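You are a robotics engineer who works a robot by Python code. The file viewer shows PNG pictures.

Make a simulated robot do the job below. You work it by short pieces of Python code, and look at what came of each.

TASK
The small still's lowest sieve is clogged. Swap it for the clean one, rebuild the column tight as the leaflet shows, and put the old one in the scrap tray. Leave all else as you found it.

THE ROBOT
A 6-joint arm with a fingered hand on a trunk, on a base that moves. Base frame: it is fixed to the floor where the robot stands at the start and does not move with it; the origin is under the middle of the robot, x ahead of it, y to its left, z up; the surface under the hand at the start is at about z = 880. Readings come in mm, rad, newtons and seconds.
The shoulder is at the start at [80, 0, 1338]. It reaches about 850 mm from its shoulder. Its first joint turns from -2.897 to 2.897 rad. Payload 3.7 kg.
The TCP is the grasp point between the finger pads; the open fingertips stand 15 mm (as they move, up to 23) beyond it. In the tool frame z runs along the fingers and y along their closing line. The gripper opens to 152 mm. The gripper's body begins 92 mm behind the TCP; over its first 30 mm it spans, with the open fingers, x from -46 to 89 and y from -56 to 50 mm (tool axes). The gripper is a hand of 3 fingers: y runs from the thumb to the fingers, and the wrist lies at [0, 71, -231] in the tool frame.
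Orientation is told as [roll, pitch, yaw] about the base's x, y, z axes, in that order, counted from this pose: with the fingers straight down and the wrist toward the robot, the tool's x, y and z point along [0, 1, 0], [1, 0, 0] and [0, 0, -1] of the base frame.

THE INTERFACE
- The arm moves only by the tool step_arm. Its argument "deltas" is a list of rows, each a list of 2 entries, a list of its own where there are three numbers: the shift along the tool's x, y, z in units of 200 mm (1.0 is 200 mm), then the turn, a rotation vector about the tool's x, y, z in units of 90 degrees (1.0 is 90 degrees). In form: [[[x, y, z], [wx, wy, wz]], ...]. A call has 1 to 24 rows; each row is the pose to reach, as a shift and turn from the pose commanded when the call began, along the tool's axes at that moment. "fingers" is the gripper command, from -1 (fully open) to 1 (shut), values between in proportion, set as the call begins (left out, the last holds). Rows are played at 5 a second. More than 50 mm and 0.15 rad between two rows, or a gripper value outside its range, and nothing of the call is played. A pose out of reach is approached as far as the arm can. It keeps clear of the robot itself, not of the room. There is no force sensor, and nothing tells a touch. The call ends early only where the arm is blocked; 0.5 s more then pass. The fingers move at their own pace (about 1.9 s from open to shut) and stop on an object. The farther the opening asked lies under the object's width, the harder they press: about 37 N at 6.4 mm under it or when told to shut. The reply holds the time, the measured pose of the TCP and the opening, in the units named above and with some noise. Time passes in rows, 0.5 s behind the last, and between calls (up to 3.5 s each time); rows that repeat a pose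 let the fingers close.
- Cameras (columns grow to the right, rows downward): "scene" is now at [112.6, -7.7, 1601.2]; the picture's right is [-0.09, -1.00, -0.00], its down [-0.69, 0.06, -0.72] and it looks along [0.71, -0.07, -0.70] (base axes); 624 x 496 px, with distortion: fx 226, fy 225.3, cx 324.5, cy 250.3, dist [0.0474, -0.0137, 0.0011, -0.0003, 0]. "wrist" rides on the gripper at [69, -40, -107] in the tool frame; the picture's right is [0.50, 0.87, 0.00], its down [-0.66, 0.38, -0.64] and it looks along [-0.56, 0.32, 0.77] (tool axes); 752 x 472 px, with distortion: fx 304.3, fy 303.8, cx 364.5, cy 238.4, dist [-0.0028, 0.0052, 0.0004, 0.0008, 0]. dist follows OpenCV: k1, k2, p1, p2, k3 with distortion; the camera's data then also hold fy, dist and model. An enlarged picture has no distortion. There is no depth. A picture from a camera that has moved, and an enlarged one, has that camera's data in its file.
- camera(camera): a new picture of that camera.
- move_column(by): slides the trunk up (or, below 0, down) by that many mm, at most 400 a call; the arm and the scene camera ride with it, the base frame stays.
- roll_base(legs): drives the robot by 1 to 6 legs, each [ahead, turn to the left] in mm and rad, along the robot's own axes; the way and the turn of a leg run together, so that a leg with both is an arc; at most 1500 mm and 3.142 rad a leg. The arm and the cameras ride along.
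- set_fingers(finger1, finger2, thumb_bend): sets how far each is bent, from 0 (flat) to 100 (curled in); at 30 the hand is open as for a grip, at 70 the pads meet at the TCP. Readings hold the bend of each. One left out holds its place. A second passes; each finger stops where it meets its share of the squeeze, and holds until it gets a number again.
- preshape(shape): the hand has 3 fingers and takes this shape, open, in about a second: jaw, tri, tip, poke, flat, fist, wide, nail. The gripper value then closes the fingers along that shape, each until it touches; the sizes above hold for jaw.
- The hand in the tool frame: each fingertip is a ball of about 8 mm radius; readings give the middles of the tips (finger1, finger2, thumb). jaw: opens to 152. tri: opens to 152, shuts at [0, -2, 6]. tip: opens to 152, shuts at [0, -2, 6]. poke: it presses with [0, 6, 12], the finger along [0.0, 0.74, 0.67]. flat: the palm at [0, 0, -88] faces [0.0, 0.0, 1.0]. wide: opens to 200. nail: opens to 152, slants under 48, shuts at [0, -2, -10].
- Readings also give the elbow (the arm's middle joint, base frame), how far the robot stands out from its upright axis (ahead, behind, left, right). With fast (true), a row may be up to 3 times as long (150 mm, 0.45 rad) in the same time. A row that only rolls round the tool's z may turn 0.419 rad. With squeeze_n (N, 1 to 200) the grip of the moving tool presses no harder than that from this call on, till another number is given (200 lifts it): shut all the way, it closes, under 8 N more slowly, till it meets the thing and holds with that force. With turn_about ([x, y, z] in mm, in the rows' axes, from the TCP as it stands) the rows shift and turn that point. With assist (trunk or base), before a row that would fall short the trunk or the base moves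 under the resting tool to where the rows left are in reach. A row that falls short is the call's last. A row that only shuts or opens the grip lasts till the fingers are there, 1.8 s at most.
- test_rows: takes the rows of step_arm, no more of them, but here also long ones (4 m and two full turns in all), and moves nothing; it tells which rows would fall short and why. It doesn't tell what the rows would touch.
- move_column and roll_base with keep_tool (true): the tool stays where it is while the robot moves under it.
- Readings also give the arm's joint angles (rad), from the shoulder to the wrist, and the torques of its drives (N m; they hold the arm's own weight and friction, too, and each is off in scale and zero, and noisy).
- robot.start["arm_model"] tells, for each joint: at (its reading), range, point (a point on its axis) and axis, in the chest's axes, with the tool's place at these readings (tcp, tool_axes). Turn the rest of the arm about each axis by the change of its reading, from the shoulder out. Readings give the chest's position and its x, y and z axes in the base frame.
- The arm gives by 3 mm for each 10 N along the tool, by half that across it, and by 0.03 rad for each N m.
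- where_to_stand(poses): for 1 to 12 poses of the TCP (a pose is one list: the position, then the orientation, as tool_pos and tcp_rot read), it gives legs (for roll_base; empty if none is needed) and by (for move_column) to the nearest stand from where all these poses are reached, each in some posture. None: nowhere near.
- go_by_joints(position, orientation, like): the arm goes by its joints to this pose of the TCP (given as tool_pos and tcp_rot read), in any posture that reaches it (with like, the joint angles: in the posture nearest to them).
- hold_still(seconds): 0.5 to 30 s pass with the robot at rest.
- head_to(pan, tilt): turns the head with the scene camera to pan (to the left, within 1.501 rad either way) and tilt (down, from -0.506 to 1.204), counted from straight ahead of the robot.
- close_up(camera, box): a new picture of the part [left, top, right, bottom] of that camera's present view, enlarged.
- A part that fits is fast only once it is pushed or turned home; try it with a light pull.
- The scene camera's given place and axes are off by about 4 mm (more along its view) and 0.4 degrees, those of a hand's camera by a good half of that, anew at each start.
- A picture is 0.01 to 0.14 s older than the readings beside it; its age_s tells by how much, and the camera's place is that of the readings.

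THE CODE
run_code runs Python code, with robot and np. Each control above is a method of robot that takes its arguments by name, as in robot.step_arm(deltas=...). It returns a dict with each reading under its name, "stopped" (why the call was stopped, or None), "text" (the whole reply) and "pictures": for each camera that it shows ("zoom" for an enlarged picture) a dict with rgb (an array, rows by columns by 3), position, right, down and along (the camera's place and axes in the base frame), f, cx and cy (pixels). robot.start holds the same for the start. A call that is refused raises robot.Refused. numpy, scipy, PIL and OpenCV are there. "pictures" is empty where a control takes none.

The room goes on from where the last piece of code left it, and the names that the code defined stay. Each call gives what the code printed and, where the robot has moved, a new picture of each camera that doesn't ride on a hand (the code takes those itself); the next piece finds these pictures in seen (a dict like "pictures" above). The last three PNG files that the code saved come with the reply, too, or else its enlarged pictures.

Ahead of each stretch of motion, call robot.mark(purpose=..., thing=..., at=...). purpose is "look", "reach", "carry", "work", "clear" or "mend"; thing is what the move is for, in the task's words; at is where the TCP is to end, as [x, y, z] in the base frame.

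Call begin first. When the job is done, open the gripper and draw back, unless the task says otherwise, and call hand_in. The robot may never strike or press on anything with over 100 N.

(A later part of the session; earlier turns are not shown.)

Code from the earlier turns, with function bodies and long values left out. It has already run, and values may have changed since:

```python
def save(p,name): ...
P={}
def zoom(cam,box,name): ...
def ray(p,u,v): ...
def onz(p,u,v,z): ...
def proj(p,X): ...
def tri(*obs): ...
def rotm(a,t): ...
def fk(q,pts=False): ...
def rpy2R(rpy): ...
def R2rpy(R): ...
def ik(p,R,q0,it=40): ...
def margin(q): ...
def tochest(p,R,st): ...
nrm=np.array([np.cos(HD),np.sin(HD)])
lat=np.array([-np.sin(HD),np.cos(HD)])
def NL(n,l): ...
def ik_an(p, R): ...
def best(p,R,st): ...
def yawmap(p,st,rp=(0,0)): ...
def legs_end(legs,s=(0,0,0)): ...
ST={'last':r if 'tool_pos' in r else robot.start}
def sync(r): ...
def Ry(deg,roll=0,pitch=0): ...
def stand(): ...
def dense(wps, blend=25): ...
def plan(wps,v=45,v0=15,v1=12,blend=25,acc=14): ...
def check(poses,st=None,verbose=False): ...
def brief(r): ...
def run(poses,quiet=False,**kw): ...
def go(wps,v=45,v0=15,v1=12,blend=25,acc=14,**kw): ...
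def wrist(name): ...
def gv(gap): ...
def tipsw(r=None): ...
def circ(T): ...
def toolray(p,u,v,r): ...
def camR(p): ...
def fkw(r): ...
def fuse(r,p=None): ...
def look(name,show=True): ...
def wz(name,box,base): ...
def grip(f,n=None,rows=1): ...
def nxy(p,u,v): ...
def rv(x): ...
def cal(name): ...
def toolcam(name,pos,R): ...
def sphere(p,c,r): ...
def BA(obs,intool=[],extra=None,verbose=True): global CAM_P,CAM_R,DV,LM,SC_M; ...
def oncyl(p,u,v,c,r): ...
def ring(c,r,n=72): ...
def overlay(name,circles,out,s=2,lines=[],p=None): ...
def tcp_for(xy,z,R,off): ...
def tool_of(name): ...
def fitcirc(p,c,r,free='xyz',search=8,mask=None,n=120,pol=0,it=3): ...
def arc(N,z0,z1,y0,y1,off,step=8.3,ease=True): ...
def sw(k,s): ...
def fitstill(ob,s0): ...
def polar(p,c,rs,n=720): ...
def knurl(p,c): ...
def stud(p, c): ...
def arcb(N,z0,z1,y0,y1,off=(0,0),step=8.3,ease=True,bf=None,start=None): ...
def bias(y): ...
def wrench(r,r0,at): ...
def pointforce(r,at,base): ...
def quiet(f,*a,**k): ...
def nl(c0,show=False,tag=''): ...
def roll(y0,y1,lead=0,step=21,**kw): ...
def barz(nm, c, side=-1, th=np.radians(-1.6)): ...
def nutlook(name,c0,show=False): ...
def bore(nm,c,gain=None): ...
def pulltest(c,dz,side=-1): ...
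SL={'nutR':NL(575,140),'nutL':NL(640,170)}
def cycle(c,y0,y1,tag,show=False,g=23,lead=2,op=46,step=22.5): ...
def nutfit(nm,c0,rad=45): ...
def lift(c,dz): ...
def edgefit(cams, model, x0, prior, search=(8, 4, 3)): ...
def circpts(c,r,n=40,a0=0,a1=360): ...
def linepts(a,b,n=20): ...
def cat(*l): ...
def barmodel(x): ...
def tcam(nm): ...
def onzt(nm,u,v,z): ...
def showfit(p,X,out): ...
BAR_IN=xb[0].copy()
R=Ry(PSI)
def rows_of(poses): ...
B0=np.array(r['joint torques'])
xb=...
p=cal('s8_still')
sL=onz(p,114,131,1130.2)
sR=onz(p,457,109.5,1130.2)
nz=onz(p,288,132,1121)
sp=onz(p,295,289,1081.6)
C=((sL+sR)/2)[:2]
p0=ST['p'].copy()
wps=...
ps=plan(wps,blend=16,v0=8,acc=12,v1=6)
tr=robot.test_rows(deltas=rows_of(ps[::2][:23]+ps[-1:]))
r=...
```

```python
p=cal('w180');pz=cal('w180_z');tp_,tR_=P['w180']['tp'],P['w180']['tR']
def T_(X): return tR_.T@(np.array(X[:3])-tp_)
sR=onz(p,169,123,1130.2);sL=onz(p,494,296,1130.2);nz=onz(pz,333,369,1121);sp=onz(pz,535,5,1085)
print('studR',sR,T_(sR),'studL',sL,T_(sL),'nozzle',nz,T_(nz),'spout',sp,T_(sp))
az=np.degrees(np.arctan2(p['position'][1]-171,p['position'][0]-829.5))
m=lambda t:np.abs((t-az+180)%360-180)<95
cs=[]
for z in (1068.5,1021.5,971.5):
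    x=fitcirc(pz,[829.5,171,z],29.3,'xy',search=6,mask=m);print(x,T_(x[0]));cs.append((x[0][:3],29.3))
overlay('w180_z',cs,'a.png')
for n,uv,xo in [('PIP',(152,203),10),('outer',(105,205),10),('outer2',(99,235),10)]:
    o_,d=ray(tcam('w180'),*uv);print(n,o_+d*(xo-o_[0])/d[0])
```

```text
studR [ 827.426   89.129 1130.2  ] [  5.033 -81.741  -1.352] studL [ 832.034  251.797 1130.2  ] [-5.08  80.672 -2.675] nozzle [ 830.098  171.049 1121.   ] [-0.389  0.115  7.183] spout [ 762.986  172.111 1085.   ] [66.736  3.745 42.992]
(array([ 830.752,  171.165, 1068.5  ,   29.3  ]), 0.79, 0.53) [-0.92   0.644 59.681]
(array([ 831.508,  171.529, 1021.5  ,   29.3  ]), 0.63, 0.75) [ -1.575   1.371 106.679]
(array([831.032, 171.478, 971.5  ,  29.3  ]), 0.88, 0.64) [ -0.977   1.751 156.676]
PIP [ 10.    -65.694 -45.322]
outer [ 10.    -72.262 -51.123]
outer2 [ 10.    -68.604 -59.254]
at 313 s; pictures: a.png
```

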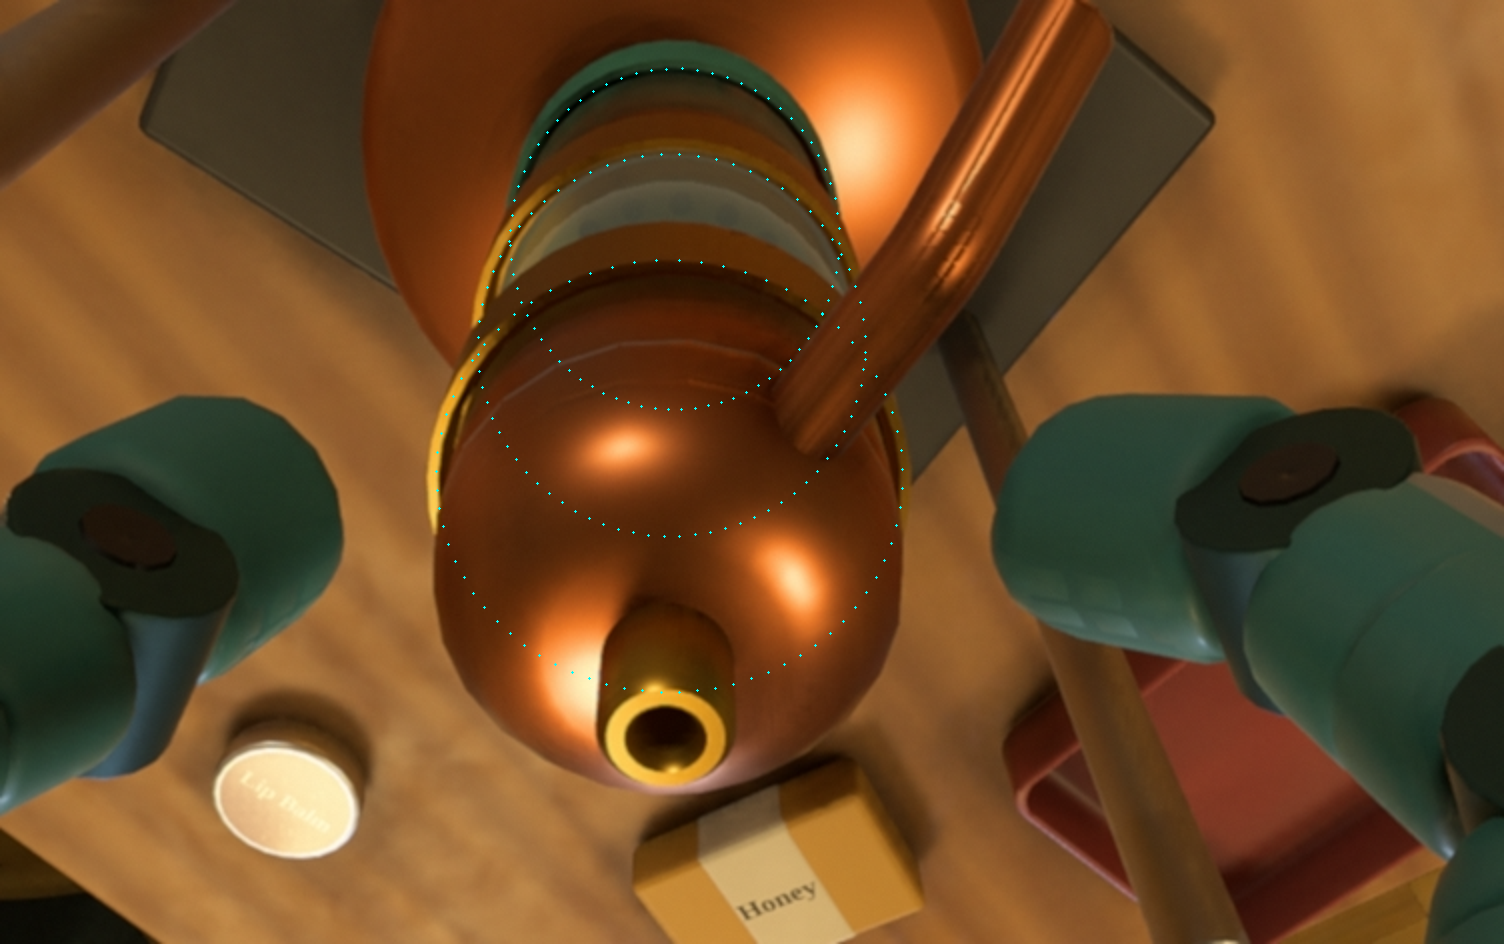

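```python
R=Ry(92);g=np.array([829.3,171.3])
r=go([([g[0],g[1],1085],R),([g[0],g[1],1041],R)],v=14,v0=10,v1=5,acc=4,blend=0)
look('w181');wz('w181_z',[265,110,505,330],'w181')
BA_=np.array([1.2,18.3,0,4.5,-0.5,0.15,0.36]);print(pointforce(r,tipsw().mean(0),BA_))
```

```text
t 314.6 stopped None pos [828.4, 169.9, 1042.2] rot [-0.06  0.23 92.02] gap 69.5 bend [52.0, 51.0, 52.0] 
  tips [[36.8, 21.9, 6.2], [-38.1, 21.9, 6.9], [0.1, -43.4, 6.0]] 
  q [-0.168, 0.864, 0.0, 0.796, -0.707, -1.73, -1.518] tq [0.77, 18.51, 0.65, 5.04, -0.56, -0.05, 0.41] chest [209.9, 145.0, 1479.1]
w181 fused [ 830.259  169.89  1042.762] cmd [ 829.3  171.3 1041. ] dev [ 0.959 -1.41   1.762] spread [1.494 0.022 0.662] rot dev [-0.305 -0.098 -0.034] 
   tip circle (array([ 830.919,  169.864, 1036.395]), 43.390065193980554) in tool (array([-0.65 , -0.015,  6.367]), 43.391091724021166)
(array([-0.241,  0.341,  1.521]), array([3.751]))
at 315 s; pictures: scene, w181.png, w181_z.png
```

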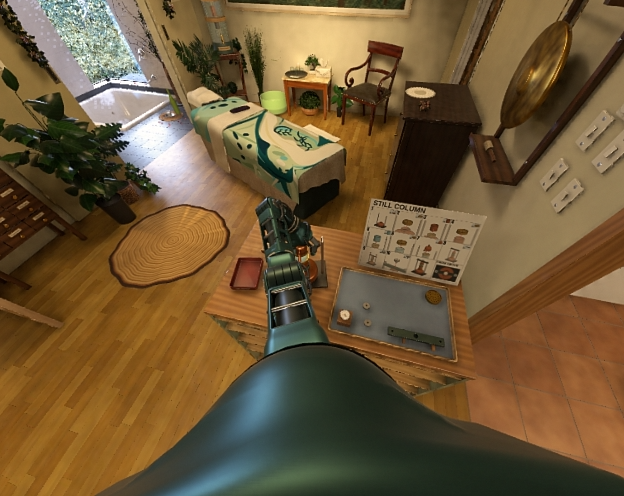

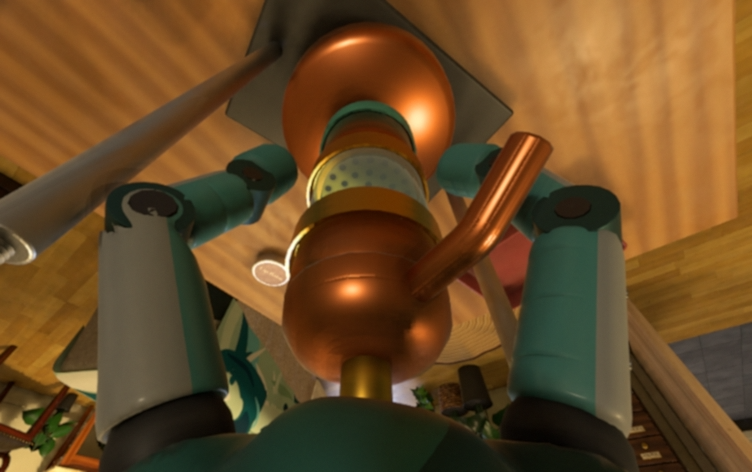

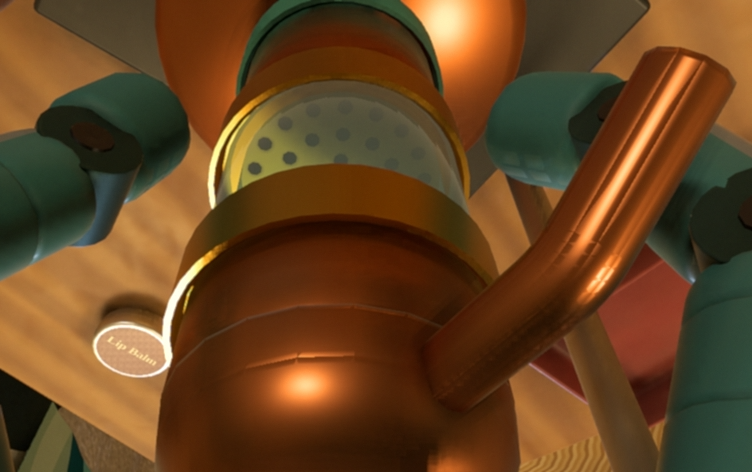

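```python
r=run([(ST['p']+[0,0.9,-1.5],R)]*6,fingers=1,squeeze_n=10)
look('w182',False);wz('w182_z',[265,110,505,330],'w182');print(pointforce(r,tipsw().mean(0),BA_))
A_PICK=(ST['p'].copy(),ST['R'].copy())
```

```text
t 316.0 stopped None pos [829.6, 171.3, 1041.3] rot [-0.06  0.23 92.02] gap 48.9 bend [57.0, 58.0, 57.0] 
  tips [[28.8, 16.5, 5.4], [-25.2, 15.0, 6.1], [-0.1, -33.3, 6.0]] 
  q [-0.171, 0.864, 0.0, 0.789, -0.705, -1.724, -1.511] tq [0.19, 19.67, 1.08, 4.38, -0.62, -0.13, 0.36] chest [210.3, 145.0, 1479.1]
w182 fused [ 830.62   171.689 1041.015] cmd [ 829.3  172.2 1039.5] dev [ 1.32  -0.511  1.515] spread [0.784 0.28  0.532] rot dev [-0.263 -0.142  0.014] 
   tip circle (array([ 828.408,  170.19 , 1035.182]), 31.99572494028518) in tool (array([ 2.276, -1.393,  5.833]), 31.995040997818666)
(array([-0.736,  0.65 ,  2.519]), array([6.899]))
at 316 s; pictures: scene, w182_z.png
```

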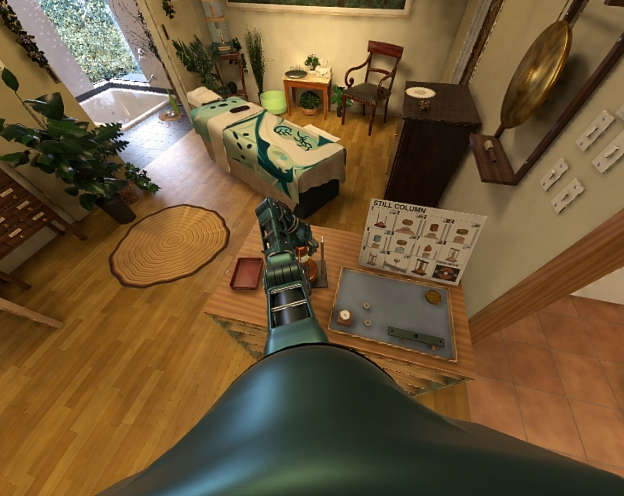

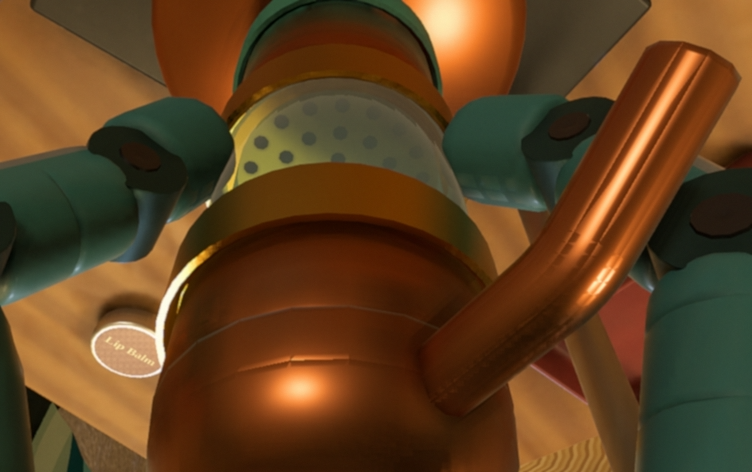

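```python
robot.mark(purpose='carry',thing='glass with top sieve and cap',at=[757,-59,908])
r=go([(ST['p']+[0,0,22],R)],v=7,v0=2.5,v1=5,acc=2)
look('w183');wz('w183_z',[265,80,505,300],'w183');print(pointforce(r,tipsw().mean(0),BA_))
```

```text
t 317.5 stopped None pos [829.7, 172.3, 1061.4] rot [-0.11  0.4  91.96] gap 48.9 bend [57.0, 58.0, 57.0] 
  tips [[28.8, 16.5, 5.4], [-25.2, 15.0, 6.1], [-0.1, -33.3, 6.0]] 
  q [-0.173, 0.862, 0.0, 0.871, -0.716, -1.787, -1.564] tq [1.37, 20.97, 0.99, 5.33, -0.77, 0.02, 0.39] chest [210.7, 144.9, 1479.1]
w183 fused [ 830.078  172.217 1061.595] cmd [ 829.3  172.2 1061.5] dev [0.778 0.017 0.095] spread [0.276 0.239 0.802] rot dev [-0.386 -0.122 -0.006] 
   tip circle (array([ 827.863,  170.706, 1055.764]), 31.995654396880745) in tool (array([ 2.276, -1.393,  5.833]), 31.995040997818666)
(array([-0.124, -0.016,  4.227]), array([1.874]))
at 317 s; pictures: scene, w183.png, w183_z.png
```

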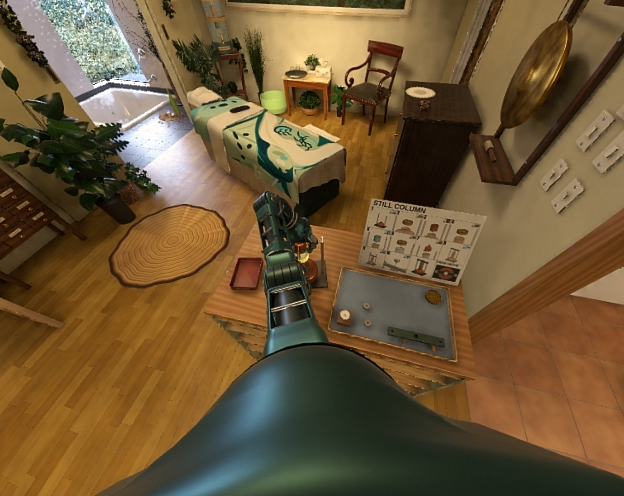

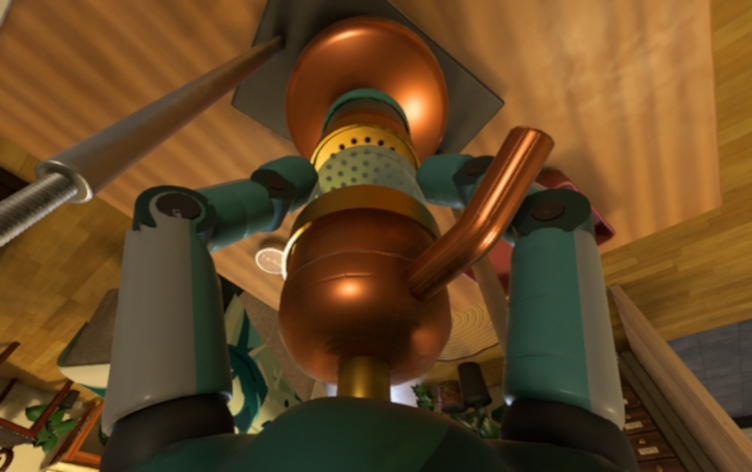

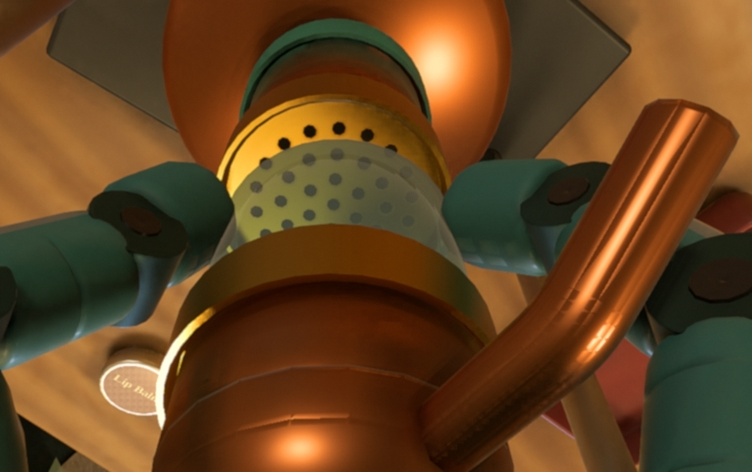

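```python
tc=tcam('w183_z')
def tcyl(nm,u,v,c,r): return oncyl(tcam(nm),u,v,c,r)
print('glass bottom',tcyl('w183_z',337,141,(1,-0.8),25.6),'top sieve',tcyl('w183_z',335,224,(1,-0.8),30),tcyl('w183_z',332,281,(1,-0.8),30))
SL['A']=NL(735,195);t=SL['A'];p0=ST['p'].copy()
wps=[(p0+[-45,2,1],R),([728,160,1060],R),([712,50,1030],R),([t[0]-3,t[1]+6,965],R),([t[0],t[1],918],R)]
ps=plan(wps,v=32,blend=30,v0=5,acc=7,v1=5);print(len(ps),check(ps),check([([t[0],t[1],905],R)]))
if check(ps)>0.03:
    r=run(ps);look('w184');print(pointforce(r,tipsw().mean(0),BA_))
```

```text
glass bottom [ 23.168 -13.604  22.957] top sieve [ 26.847 -16.03  -18.478] [ 26.668 -16.329 -33.724]
17 -0.007 0.64
at 317 s; pictures: none, as the robot has not moved
```

```python
R=Ry(100)
wps=[(p0+[-45,2,1],Ry(93)),([735,155,1056],Ry(103)),([712,50,1025],Ry(103)),([t[0]-3,t[1]+6,962],R),([t[0],t[1],914],R)]
ps=plan(wps,v=32,blend=30,v0=5,acc=7,v1=5);print(len(ps),check(ps),check([([t[0],t[1],905],R)]))
if check(ps)>0.02:
    r=run(ps);look('w184');wz('w184_z',[265,80,505,300],'w184')
```

```text
17 0.076 0.743
t 321.5 stopped None pos [758.4, -55.3, 914.7] rot [ -0.29  -0.06 100.32] gap 48.9 bend [57.0, 58.0, 57.0] 
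  tips [[28.9, 16.2, 6.5], [-25.2, 15.0, 6.1], [-0.1, -33.3, 6.0]] 
  q [0.291, 0.595, 0.0, 0.838, -0.674, -1.168, -1.843] tq [0.46, 18.38, 1.0, 5.31, -1.0, 0.25, 0.35] chest [209.3, 145.1, 1479.9]
w184 fused [759.119 -55.285 915.557] cmd [758.475 -54.452 914.   ] dev [ 0.643 -0.834  1.557] spread [0.849 0.152 0.75 ] rot dev [ 0.067 -0.246  0.314] 
   tip circle (array([757.208, -57.073, 909.351]), 31.965589664587934) in tool (array([ 2.227, -1.419,  6.2  ]), 31.966214041982198)
at 321 s; pictures: scene, w184.png, w184_z.png
```

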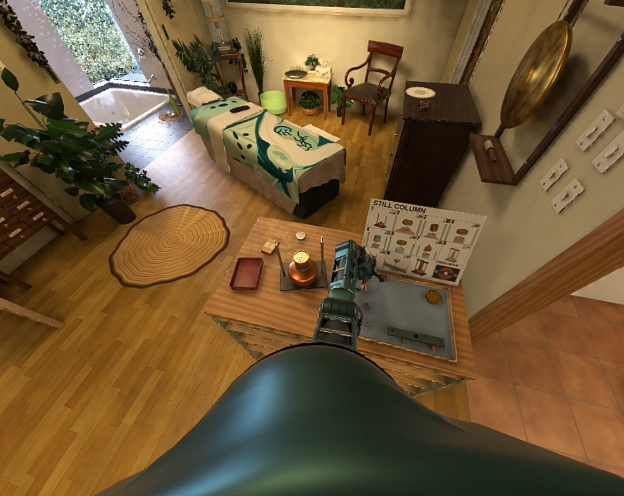

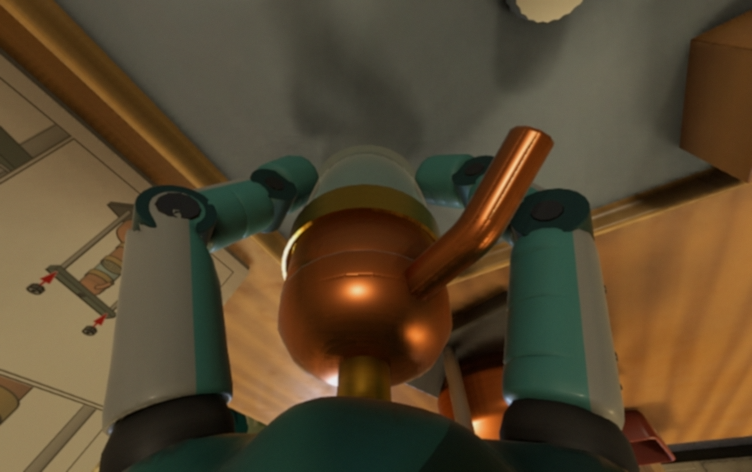

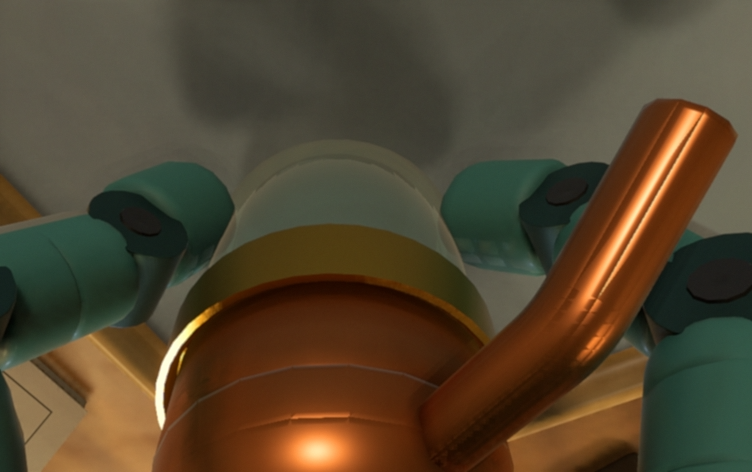

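```python
def settle(dzs,thr=-2.5,quiet_=True):
    B0=np.array(ST['last']['joint torques']);p0=ST['p'].copy()
    for k,grp in enumerate(dzs):
        r=run([(p0+[0,0,-d],ST['R']) for d in grp],quiet=True)
        F=pointforce(r,tipsw().mean(0),B0)[0];e=fuse(r)[0];print('down',grp[-1],'z %.1f'%e[2],'dev',(e-ST['p']).round(1),'F',F.round(1))
        if F[2]<thr: break
    return r
r=settle([[4,7.5,10],[11.5]])
look('w185',False);wz('w185_z',[265,80,505,300],'w185')
```

```text
down 10 z 905.6 dev [ 0.6 -1.7  1.6] F [0.  1.2 0.4]
down 11.5 z 905.3 dev [ 1.3 -1.7  2.8] F [-0.1  0.2 -2.5]
w185 fused [759.538 -56.175 905.531] cmd [758.475 -54.452 902.5  ] dev [ 1.063 -1.723  3.031] spread [0.349 0.091 0.523] rot dev [-0.066 -0.234  0.348] 
   tip circle (array([759.09 , -57.899, 899.532]), 31.70789631249184) in tool (array([ 0.773, -1.604,  6.   ]), 31.708258074777408)
at 323 s; pictures: scene, w185_z.png
```

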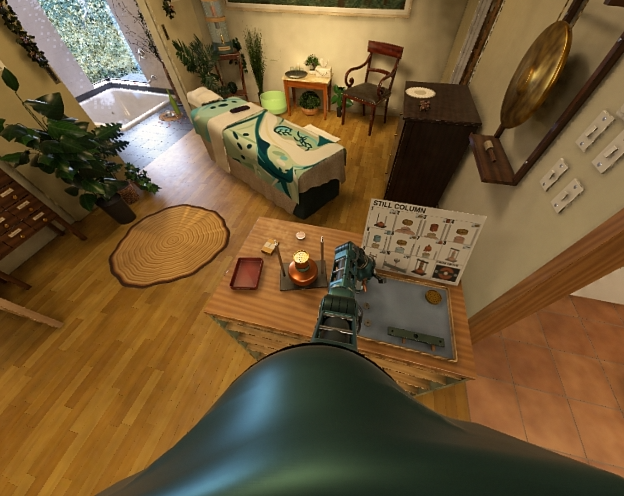

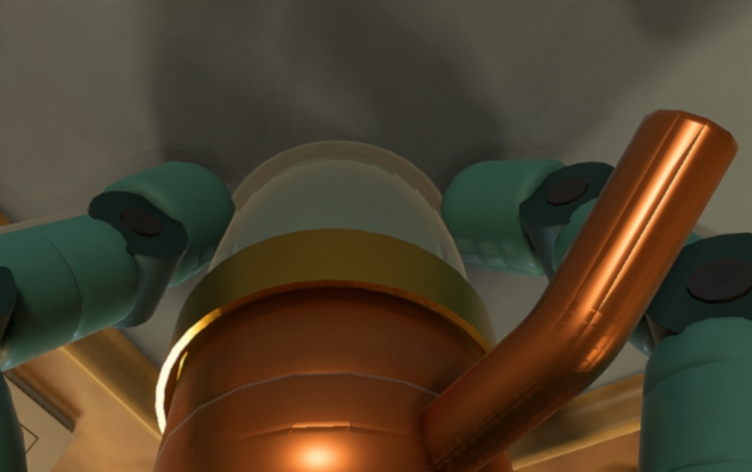

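```python
robot.mark(purpose='clear',thing='glass with top sieve and cap',at=[759,-56,1015])
r=run([(ST['p']+[0,0,0.5],ST['R']),(ST['p']+[0,0,1.0],ST['R']),(ST['p']+[0,0,1.0],ST['R'])],fingers=gv(70))
look('w186');A_MAT=(ST['p'].copy(),ST['R'].copy())
p=zoom('scene',[272,228,332,296],'s9_still')
print(circ(np.array(r['fingertips'])))
```

```text
t 325.0 stopped None pos [759.0, -55.0, 905.5] rot [ -0.29   0.06 100.32] gap 69.9 bend [51.0, 52.0, 52.0] 
  tips [[38.3, 21.7, 6.8], [-36.6, 21.9, 6.1], [-0.4, -43.2, 6.0]] 
  q [0.29, 0.614, 0.0, 0.763, -0.691, -1.124, -1.801] tq [0.62, 15.42, 0.74, 5.24, -0.54, 0.12, 0.36] chest [209.8, 145.0, 1479.8]
w186 fused [759.972 -55.141 906.111] cmd [758.475 -54.452 903.5  ] dev [ 1.496 -0.689  2.611] spread [0.689 0.295 0.672] rot dev [-0.014 -0.33   0.286] 
   tip circle (array([759.217, -55.209, 899.808]), 43.29235496518702) in tool (array([0.792, 0.078, 6.3  ]), 43.29406638145096)
(array([0.792, 0.078, 6.3  ]), 43.29406638145096)
at 325 s; pictures: scene, w186.png, s9_still.png
```

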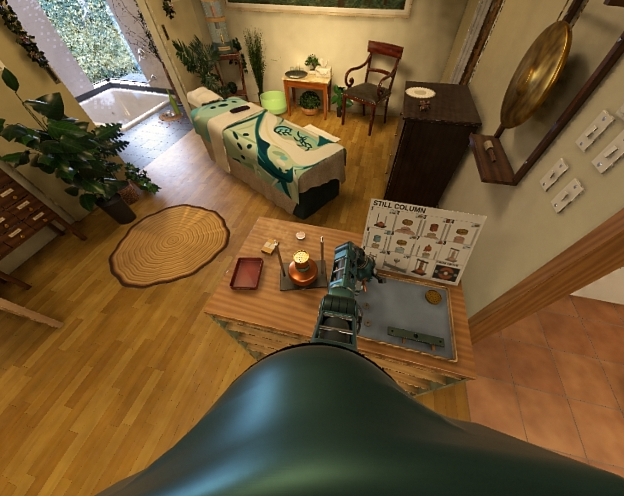

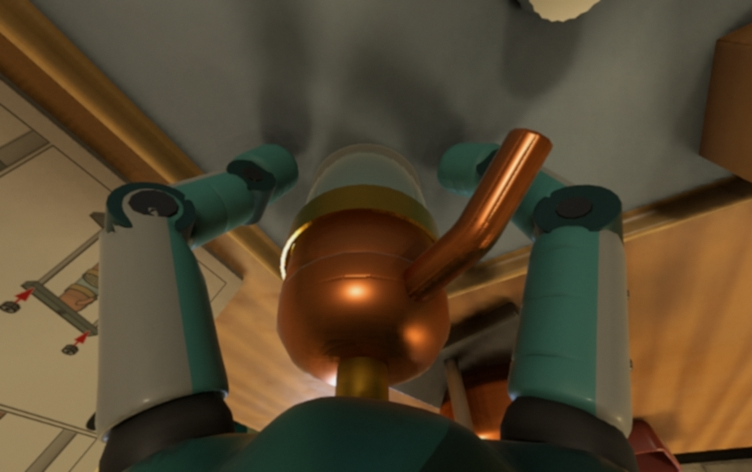

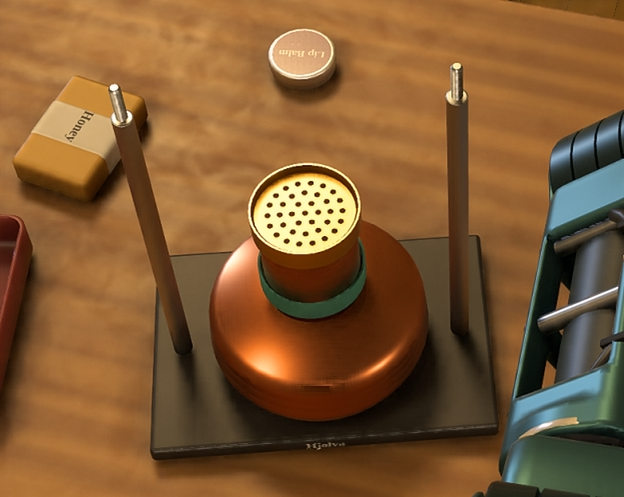

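```python
p0=ST['p'].copy();R=Ry(115)
ps1=plan([(p0+[-0.3,-0.5,112],Ry(100))],v=26,v0=7,acc=8,v1=26)
save_=ST['p'].copy();ST['p']=ps1[-1][0].copy()
ps2=plan([(p0+[-4,8,130],Ry(101)),([716,70,1052],Ry(110)),([735,171,1054],R),([829.0,171.5,1050],R)],v=36,v0=24,acc=8,v1=6,blend=28);ST['p']=save_
ps=ps1+ps2;print(len(ps),check(ps))
if check(ps)>0.02:
    robot.mark(purpose='reach',thing='copper ring with middle sieve',at=[829.5,171,992])
    r=run(ps);look('w187');wz('w187_z',[265,80,475,260],'w187')
    pz=cal('w187_z');print(fitcirc(pz,[829.8,171,1021.5],30,'xyr',search=12),fitcirc(pz,[829.8,171,1021.5],28,'xyr',search=8))
```

```text
18 0.194
t 329.0 stopped None pos [828.8, 172.5, 1049.8] rot [ -0.11   0.17 115.28] gap 70.0 bend [51.0, 52.0, 52.0] 
  tips [[38.3, 21.7, 6.8], [-36.6, 21.9, 6.1], [-0.4, -43.2, 6.0]] 
  q [-0.168, 0.735, 0.0, 1.089, -0.674, -1.597, -1.934] tq [0.5, 16.94, 1.37, 5.16, -0.67, 0.34, 0.35] chest [210.2, 145.0, 1479.8]
w187 fused [ 829.054  172.546 1050.753] cmd [ 829.   171.5 1050. ] dev [0.054 1.046 0.753] spread [0.615 0.377 0.679] rot dev [-0.177 -0.166  0.31 ] 
   tip circle (array([ 828.324,  172.259, 1044.452]), 43.292991342390174) in tool (array([0.792, 0.078, 6.3  ]), 43.29406638145096)
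(array([ 829.456,  172.211, 1021.5  ,   29.505]), 0.79, 0.6) (array([ 829.531,  171.943, 1021.5  ,   29.523]), 0.88, 0.65)
at 329 s; pictures: scene, w187.png, w187_z.png
```

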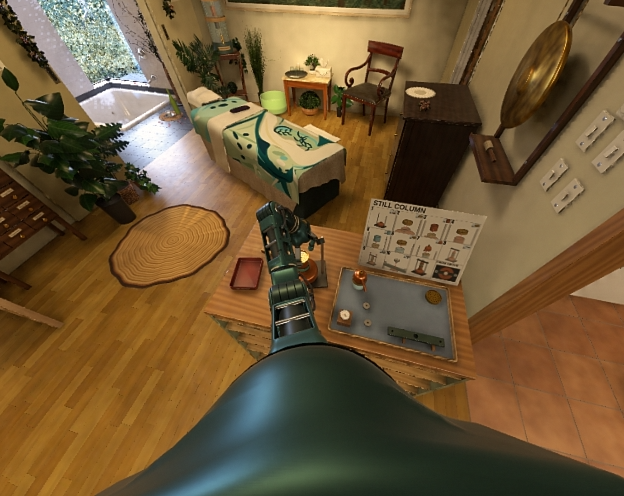

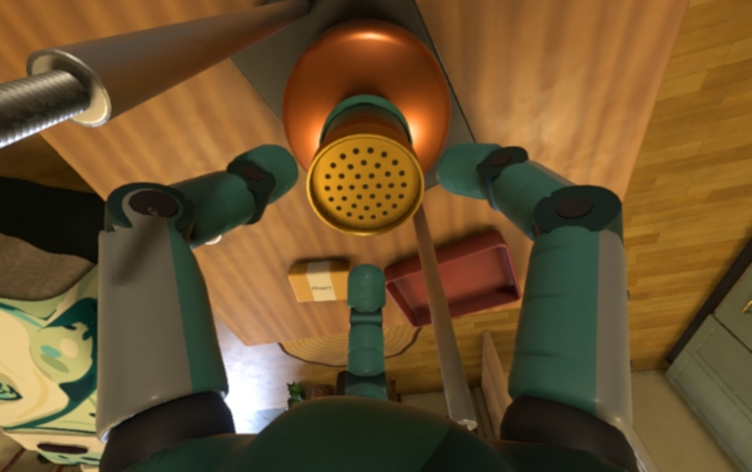

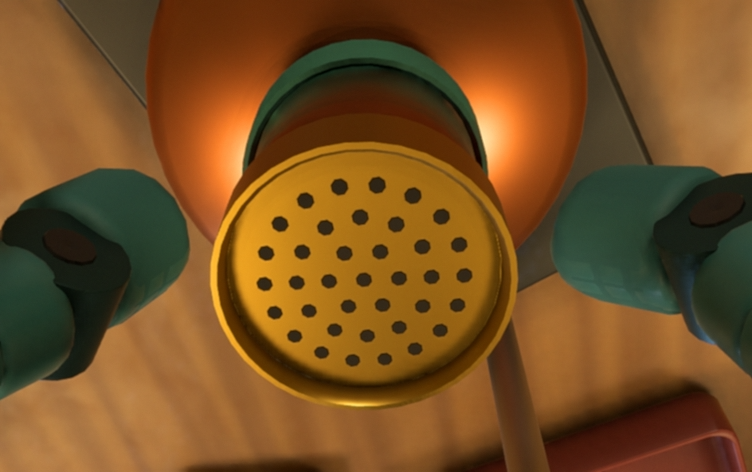

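```python
pz=cal('w187_z');ps9=cal('s9_still')
X,res=tri((pz,364,279.5),(ps9,306,214));print('plate centre',X,res)
for z in (1020.5,1021.5,1022.5):
    e=[onz(pz,*uv,z) for uv in ((210,275),(517.5,265),(362,142),(366,407))];e2=[onz(pz,*uv,z) for uv in ((220,275),(508,265),(362,150),(366,399))]
    print(z,circ(np.array(e[:3])),circ(np.array(e[1:])),circ(np.array(e2[:3])))
print(fitcirc(ps9,[829.6,171.5,1021.5],30,'xyr',search=4))
print('side bottom',oncyl(pz,361,114,[829.5,172],30),'low top',oncyl(pz,362,58,[829.5,171.5],30),'low bot',oncyl(pz,362,39,[829.5,171.5],30))
g=ST['p'][:2]+[0.2,-0.3]
r=go([([g[0],g[1],990.8],R)],v=16,v0=10,v1=5,acc=5)
print(pointforce(r,tipsw().mean(0),np.array([0.9,16.5,0,5.0,-0.55,0.3,0.36])))
r=grip(1,10)
look('w188');wz('w188_z',[265,110,475,330],'w188');B_PICK=(ST['p'].copy(),ST['R'].copy())
```

```text
plate centre [ 828.979  171.118 1017.737] [0.9, 0.9]
1020.5 (array([ 830.541,  172.992, 1020.5  ]), 30.45039148643646) (array([ 829.929,  172.808, 1020.5  ]), 29.957889364657433) (array([ 830.189,  172.579, 1020.5  ]), 28.48662165228995)
1021.5 (array([ 830.188,  172.497, 1021.5  ]), 30.22782178780558) (array([ 829.58 ,  172.314, 1021.5  ]), 29.738919489987655) (array([ 829.838,  172.087, 1021.5  ]), 28.278405649583487)
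1022.5 (array([ 829.834,  172.002, 1022.5  ]), 30.0052520891766) (array([ 829.231,  171.82 , 1022.5  ]), 29.51994961531415) (array([ 829.487,  171.595, 1022.5  ]), 28.070189646877225)
(array([ 828.922,  171.312, 1021.5  ,   29.031]), 0.47, 1.0)
side bottom [ 813.205  146.812 1009.372] low top [813.116 146.369 976.329] low bot [813.251 146.281 961.714]
t 330.6 stopped None pos [831.1, 170.0, 991.3] rot [ -0.11   0.29 115.28] gap 70.0 bend [51.0, 52.0, 52.0] 
  tips [[38.3, 21.7, 6.8], [-36.6, 21.9, 6.1], [-0.4, -43.2, 6.0]] 
  q [-0.162, 0.737, 0.0, 0.859, -0.682, -1.415, -1.792] tq [0.39, 16.75, 0.57, 5.05, -0.6, 0.15, 0.38] chest [209.8, 145.2, 1479.8]
(array([-0.456,  0.345,  0.992]), array([1.932]))
t 332.6 stopped None pos [831.0, 169.4, 990.4] rot [ -0.11   0.29 115.28] gap 49.1 bend [57.0, 58.0, 57.0] 
  tips [[29.2, 17.2, 5.2], [-27.1, 16.3, 5.3], [0.4, -31.3, 5.7]] 
  q [-0.162, 0.74, 0.0, 0.85, -0.682, -1.412, -1.791] tq [1.0, 19.52, 1.44, 5.85, -0.71, 0.22, 0.44] chest [210.2, 145.1, 1479.8]
w188 fused [831.572 169.803 990.833] cmd [829.2 171.2 990.8] dev [ 2.372 -1.397  0.033] spread [0.498 0.52  0.329] rot dev [-0.21  -0.17   0.273] 
   tip circle (array([829.999, 170.1  , 985.428]), 32.27826298268899) in tool (array([1.302, 0.965, 5.4  ]), 32.27772388633087)
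at 333 s; pictures: scene, w188.png, w188_z.png
```

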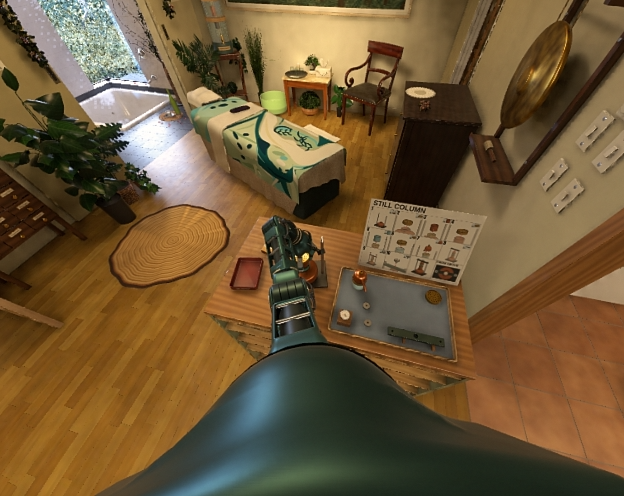

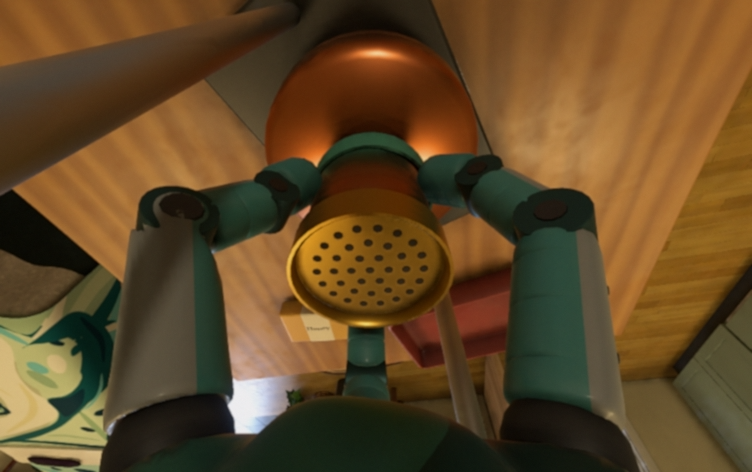

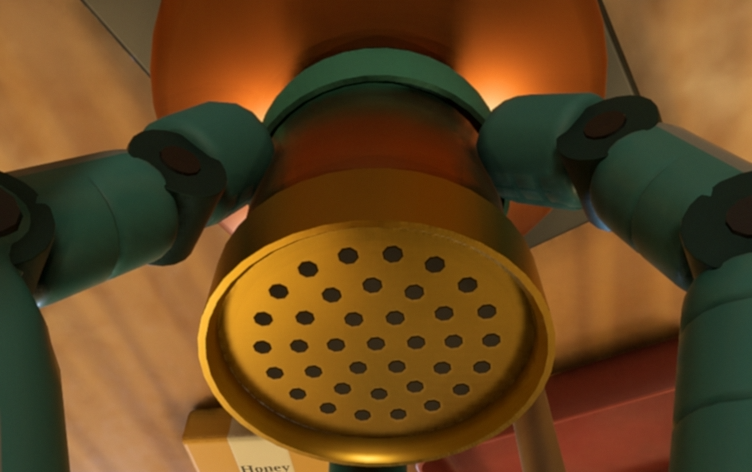

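```python
robot.mark(purpose='carry',thing='copper ring with middle sieve',at=[710,-165,905])
r=go([(ST['p']+[0,0,24],R)],v=7,v0=2.5,v1=5,acc=2)
look('w189');wz('w189_z',[265,80,475,330],'w189')
```

```text
t 334.1 stopped None pos [830.9, 171.4, 1018.4] rot [ -0.11   0.29 115.28] gap 48.9 bend [57.0, 58.0, 57.0] 
  tips [[29.2, 17.2, 5.2], [-27.1, 16.3, 5.3], [-0.1, -31.9, 5.8]] 
  q [-0.166, 0.73, 0.0, 0.972, -0.675, -1.499, -1.857] tq [1.1, 19.07, 1.4, 5.6, -0.78, 0.25, 0.45] chest [209.2, 144.6, 1479.2]
w189 fused [ 830.663  171.412 1017.862] cmd [ 829.2  171.2 1014.8] dev [1.463 0.212 3.062] spread [0.305 0.36  0.49 ] rot dev [-0.204 -0.255  0.285] 
   tip circle (array([ 829.268,  171.331, 1012.424]), 32.48281417700879) in tool (array([1.309, 0.551, 5.433]), 32.48205602189905)
at 334 s; pictures: scene, w189.png, w189_z.png
```

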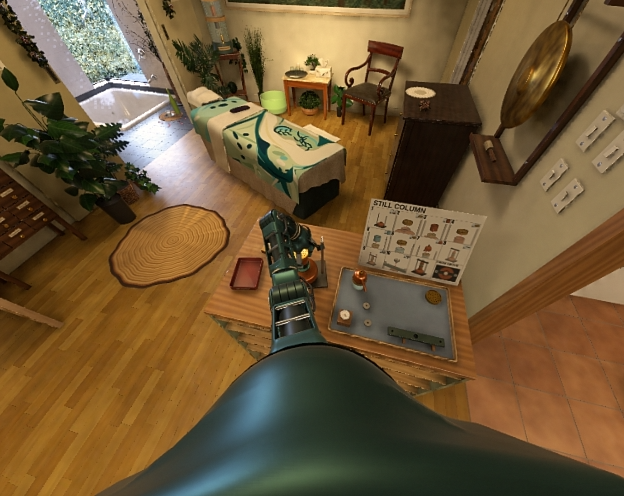

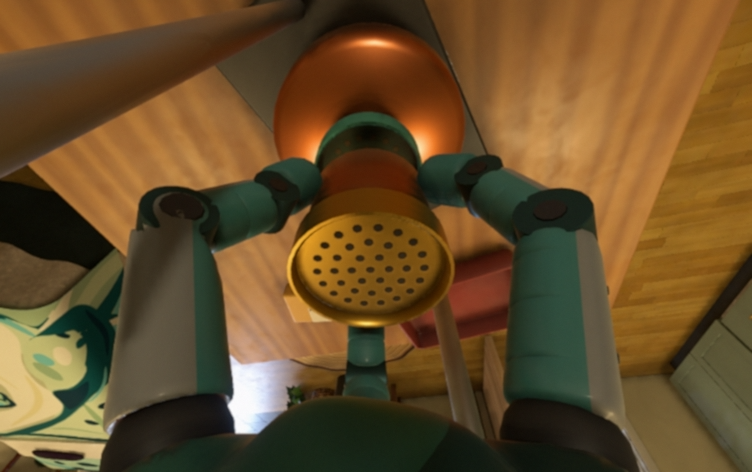

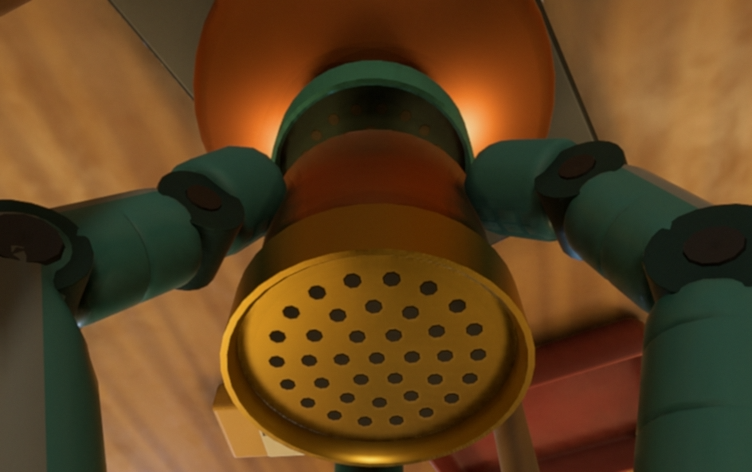

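```python
print('copper bottom',tcyl('w189_z',372,129,(0.8,0.6),25.8))
SL['B']=NL(712,58);t=SL['B'];p0=ST['p'].copy()
wps=[(p0+[-40,0,6],R),([725,160,1025],R),([668,-20,1015],Ry(112)),([t[0]-5,t[1]+8,975],Ry(110)),([t[0],t[1],912],Ry(110))]
ps=plan(wps,v=34,blend=30,v0=5,acc=7,v1=5);print(len(ps),check(ps),check([([t[0],t[1],900],Ry(110))]))
if check(ps)>0.02:
    r=run(ps);R=Ry(110)
    r=settle([[3.5,6.5],[8],[9.5],[11]])
    look('w190');wz('w190_z',[265,80,475,330],'w190')
```

```text
copper bottom [ 22.833 -12.824  21.717]
20 0.266 0.7
t 338.5 stopped None pos [694.9, -178.7, 914.8] rot [ -0.06   0.06 110.35] gap 48.9 bend [57.0, 58.0, 57.0] 
  tips [[29.2, 17.2, 5.2], [-27.1, 16.3, 5.3], [-0.1, -31.9, 5.8]] 
  q [0.606, 0.525, 0.0, 0.962, -0.478, -0.942, -2.347] tq [0.52, 17.07, 1.61, 5.7, -0.55, 0.63, 0.47] chest [209.0, 144.2, 1479.2]
down 6.5 z 908.5 dev [ 2.8 -1.6  3. ] F [-1.1  0.3  1.1]
down 8 z 906.5 dev [ 1.4 -1.   2.5] F [-1.3  0.1  1.2]
down 9.5 z 905.5 dev [ 1.9 -1.6  3. ] F [-1.6  1.6  0.1]
down 11 z 904.5 dev [ 1.3 -1.5  3.5] F [-0.9  0.8 -2.6]
w190 fused [ 694.02  -178.308  904.121] cmd [ 692.2  -176.54  901.  ] dev [ 1.819 -1.768  3.121] spread [0.731 0.401 0.841] rot dev [-0.121 -0.136 -0.145] 
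   tip circle (array([ 692.614, -178.246,  898.685]), 32.48254029546602) in tool (array([1.309, 0.551, 5.433]), 32.48205602189905)
at 342 s; pictures: scene, w190.png, w190_z.png
```

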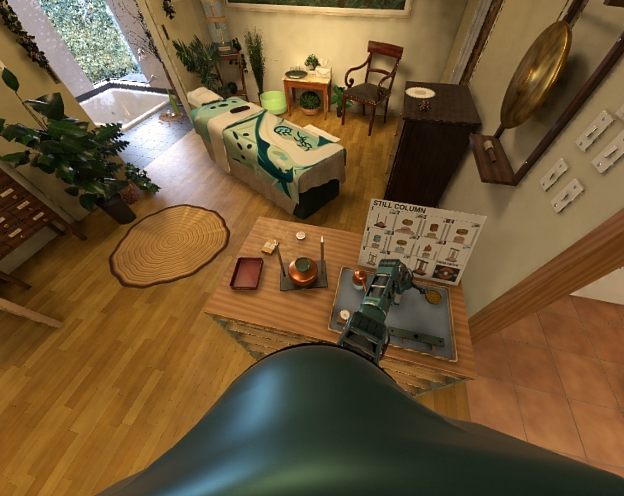

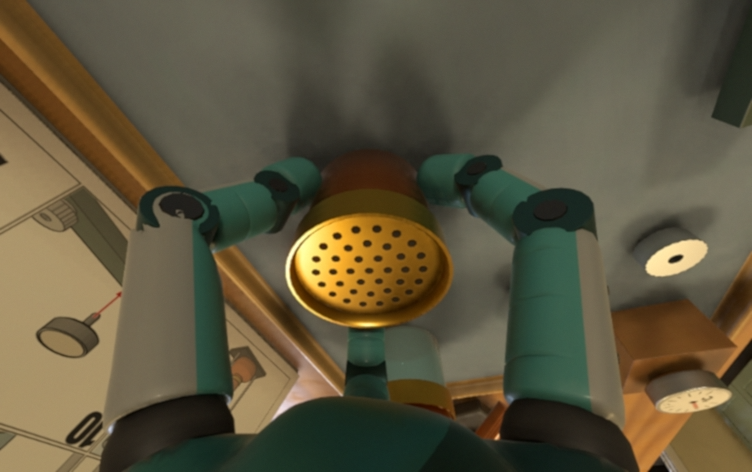

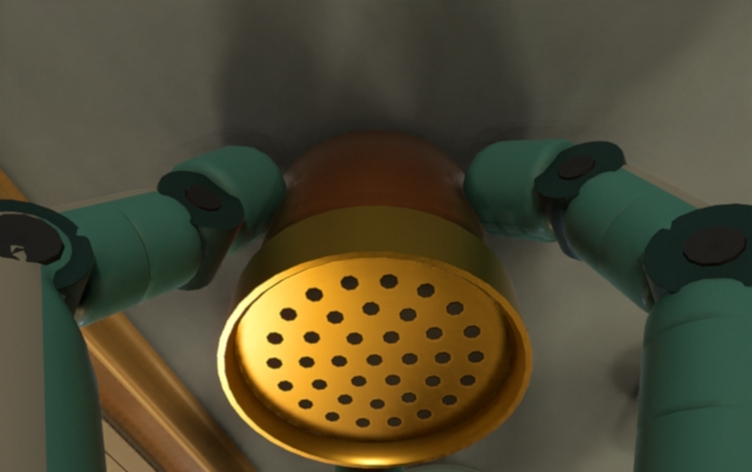

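```python
robot.mark(purpose='clear',thing='copper ring with middle sieve',at=[694,-178,965])
r=run([(ST['p']+[0,0,0.3],ST['R']),(ST['p']+[0,0,0.6],ST['R']),(ST['p']+[0,0,0.6],ST['R'])],fingers=gv(72))
look('w191',False);B_MAT=(ST['p'].copy(),ST['R'].copy())
p=zoom('scene',[276,244,328,296],'s10_still');p=cal('s10_still')
print(fitcirc(p,[829.6,171.3,973],29.8,'xy',search=6))
print('neck base',oncyl(cal('s0_bot'),303,254,[832,170.7],25.6))
p=cal('s1_scrap')
TC=[onz(p,*uv,908) for uv in ((116,398),(404,404),(470,84),(212,80))];print(TC,np.mean(TC,0))
print([onz(p,*uv,882) for uv in ((140,435),(418,436))],[onz(p,*uv,882) for uv in ((238,125),(455,132))])
for zt in (1400,1380,1360,1340):
    st=(209.3,145.3,0.009,zt)
    print(zt,'col',[check([([829,171,z],Ry(115))],st) for z in (972,1005,1030)],'front',check([([740,190,1020],Ry(135))],st),'scrap',check([([838,410,902],Ry(172))],st),'clean',[check([([666.7,-343,901],Ry(y))],st) for y in (95,105,112)],'B',check([([694,-178,904],Ry(110))],st))
overlay('w1_still',[((832,170.7,z),r_) for z,r_ in ((950,35),(947,45),(940,55),(925,62))],'a.png')
```

```text
t 344.0 stopped None pos [692.6, -177.8, 902.3] rot [ -0.06   0.11 109.84] gap 71.4 bend [51.0, 51.0, 51.0] 
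  tips [[37.3, 22.0, 6.1], [-37.4, 21.4, 6.0], [0.4, -44.1, 6.2]] 
  q [0.602, 0.532, 0.0, 0.902, -0.503, -0.902, -2.304] tq [1.08, 15.71, 1.26, 5.38, -0.38, 0.4, 0.28] chest [208.3, 145.5, 1479.2]
w191 fused [ 692.7   -176.721  902.575] cmd [ 692.2  -176.54  901.6 ] dev [ 0.5   -0.181  0.975] spread [0.409 0.782 0.675] rot dev [-0.06  -0.075 -0.102] 
   tip circle (array([ 692.791, -177.335,  896.475]), 43.50170482863317) in tool (array([ 0.129, -0.599,  6.1  ]), 43.50168841672375)
(array([829.485, 171.066, 973.   ,  29.8  ]), 0.5, 0.62)
neck base [806.467 172.544 949.417]
[array([794.16 , 471.017, 908.   ]), array([780.136, 364.843, 908.   ]), array([924.064, 348.525, 908.   ]), array([937.289, 452.508, 908.   ])] [858.912 409.223 908.   ]
[array([792.25, 470.25, 882.  ]), array([780.478, 365.729, 882.   ])] [array([932.55 , 449.063, 882.   ]), array([919.412, 359.928, 882.   ])]
1400 col [0.407, 0.324, 0.266] front 0.212 scrap -9.0 clean [-9.0, -9.0, -9.0] B 0.526
1380 col [0.355, 0.277, 0.222] front 0.16 scrap 0.392 clean [-9.0, 0.288, 0.315] B 0.495
1360 col [0.307, 0.233, 0.181] front 0.11 scrap 0.578 clean [0.388, 0.446, 0.266] B 0.467
1340 col [0.261, 0.191, 0.142] front 0.061 scrap 0.624 clean [0.565, 0.403, 0.237] B 0.441
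at 344 s; pictures: scene, s10_still.png, a.png
```

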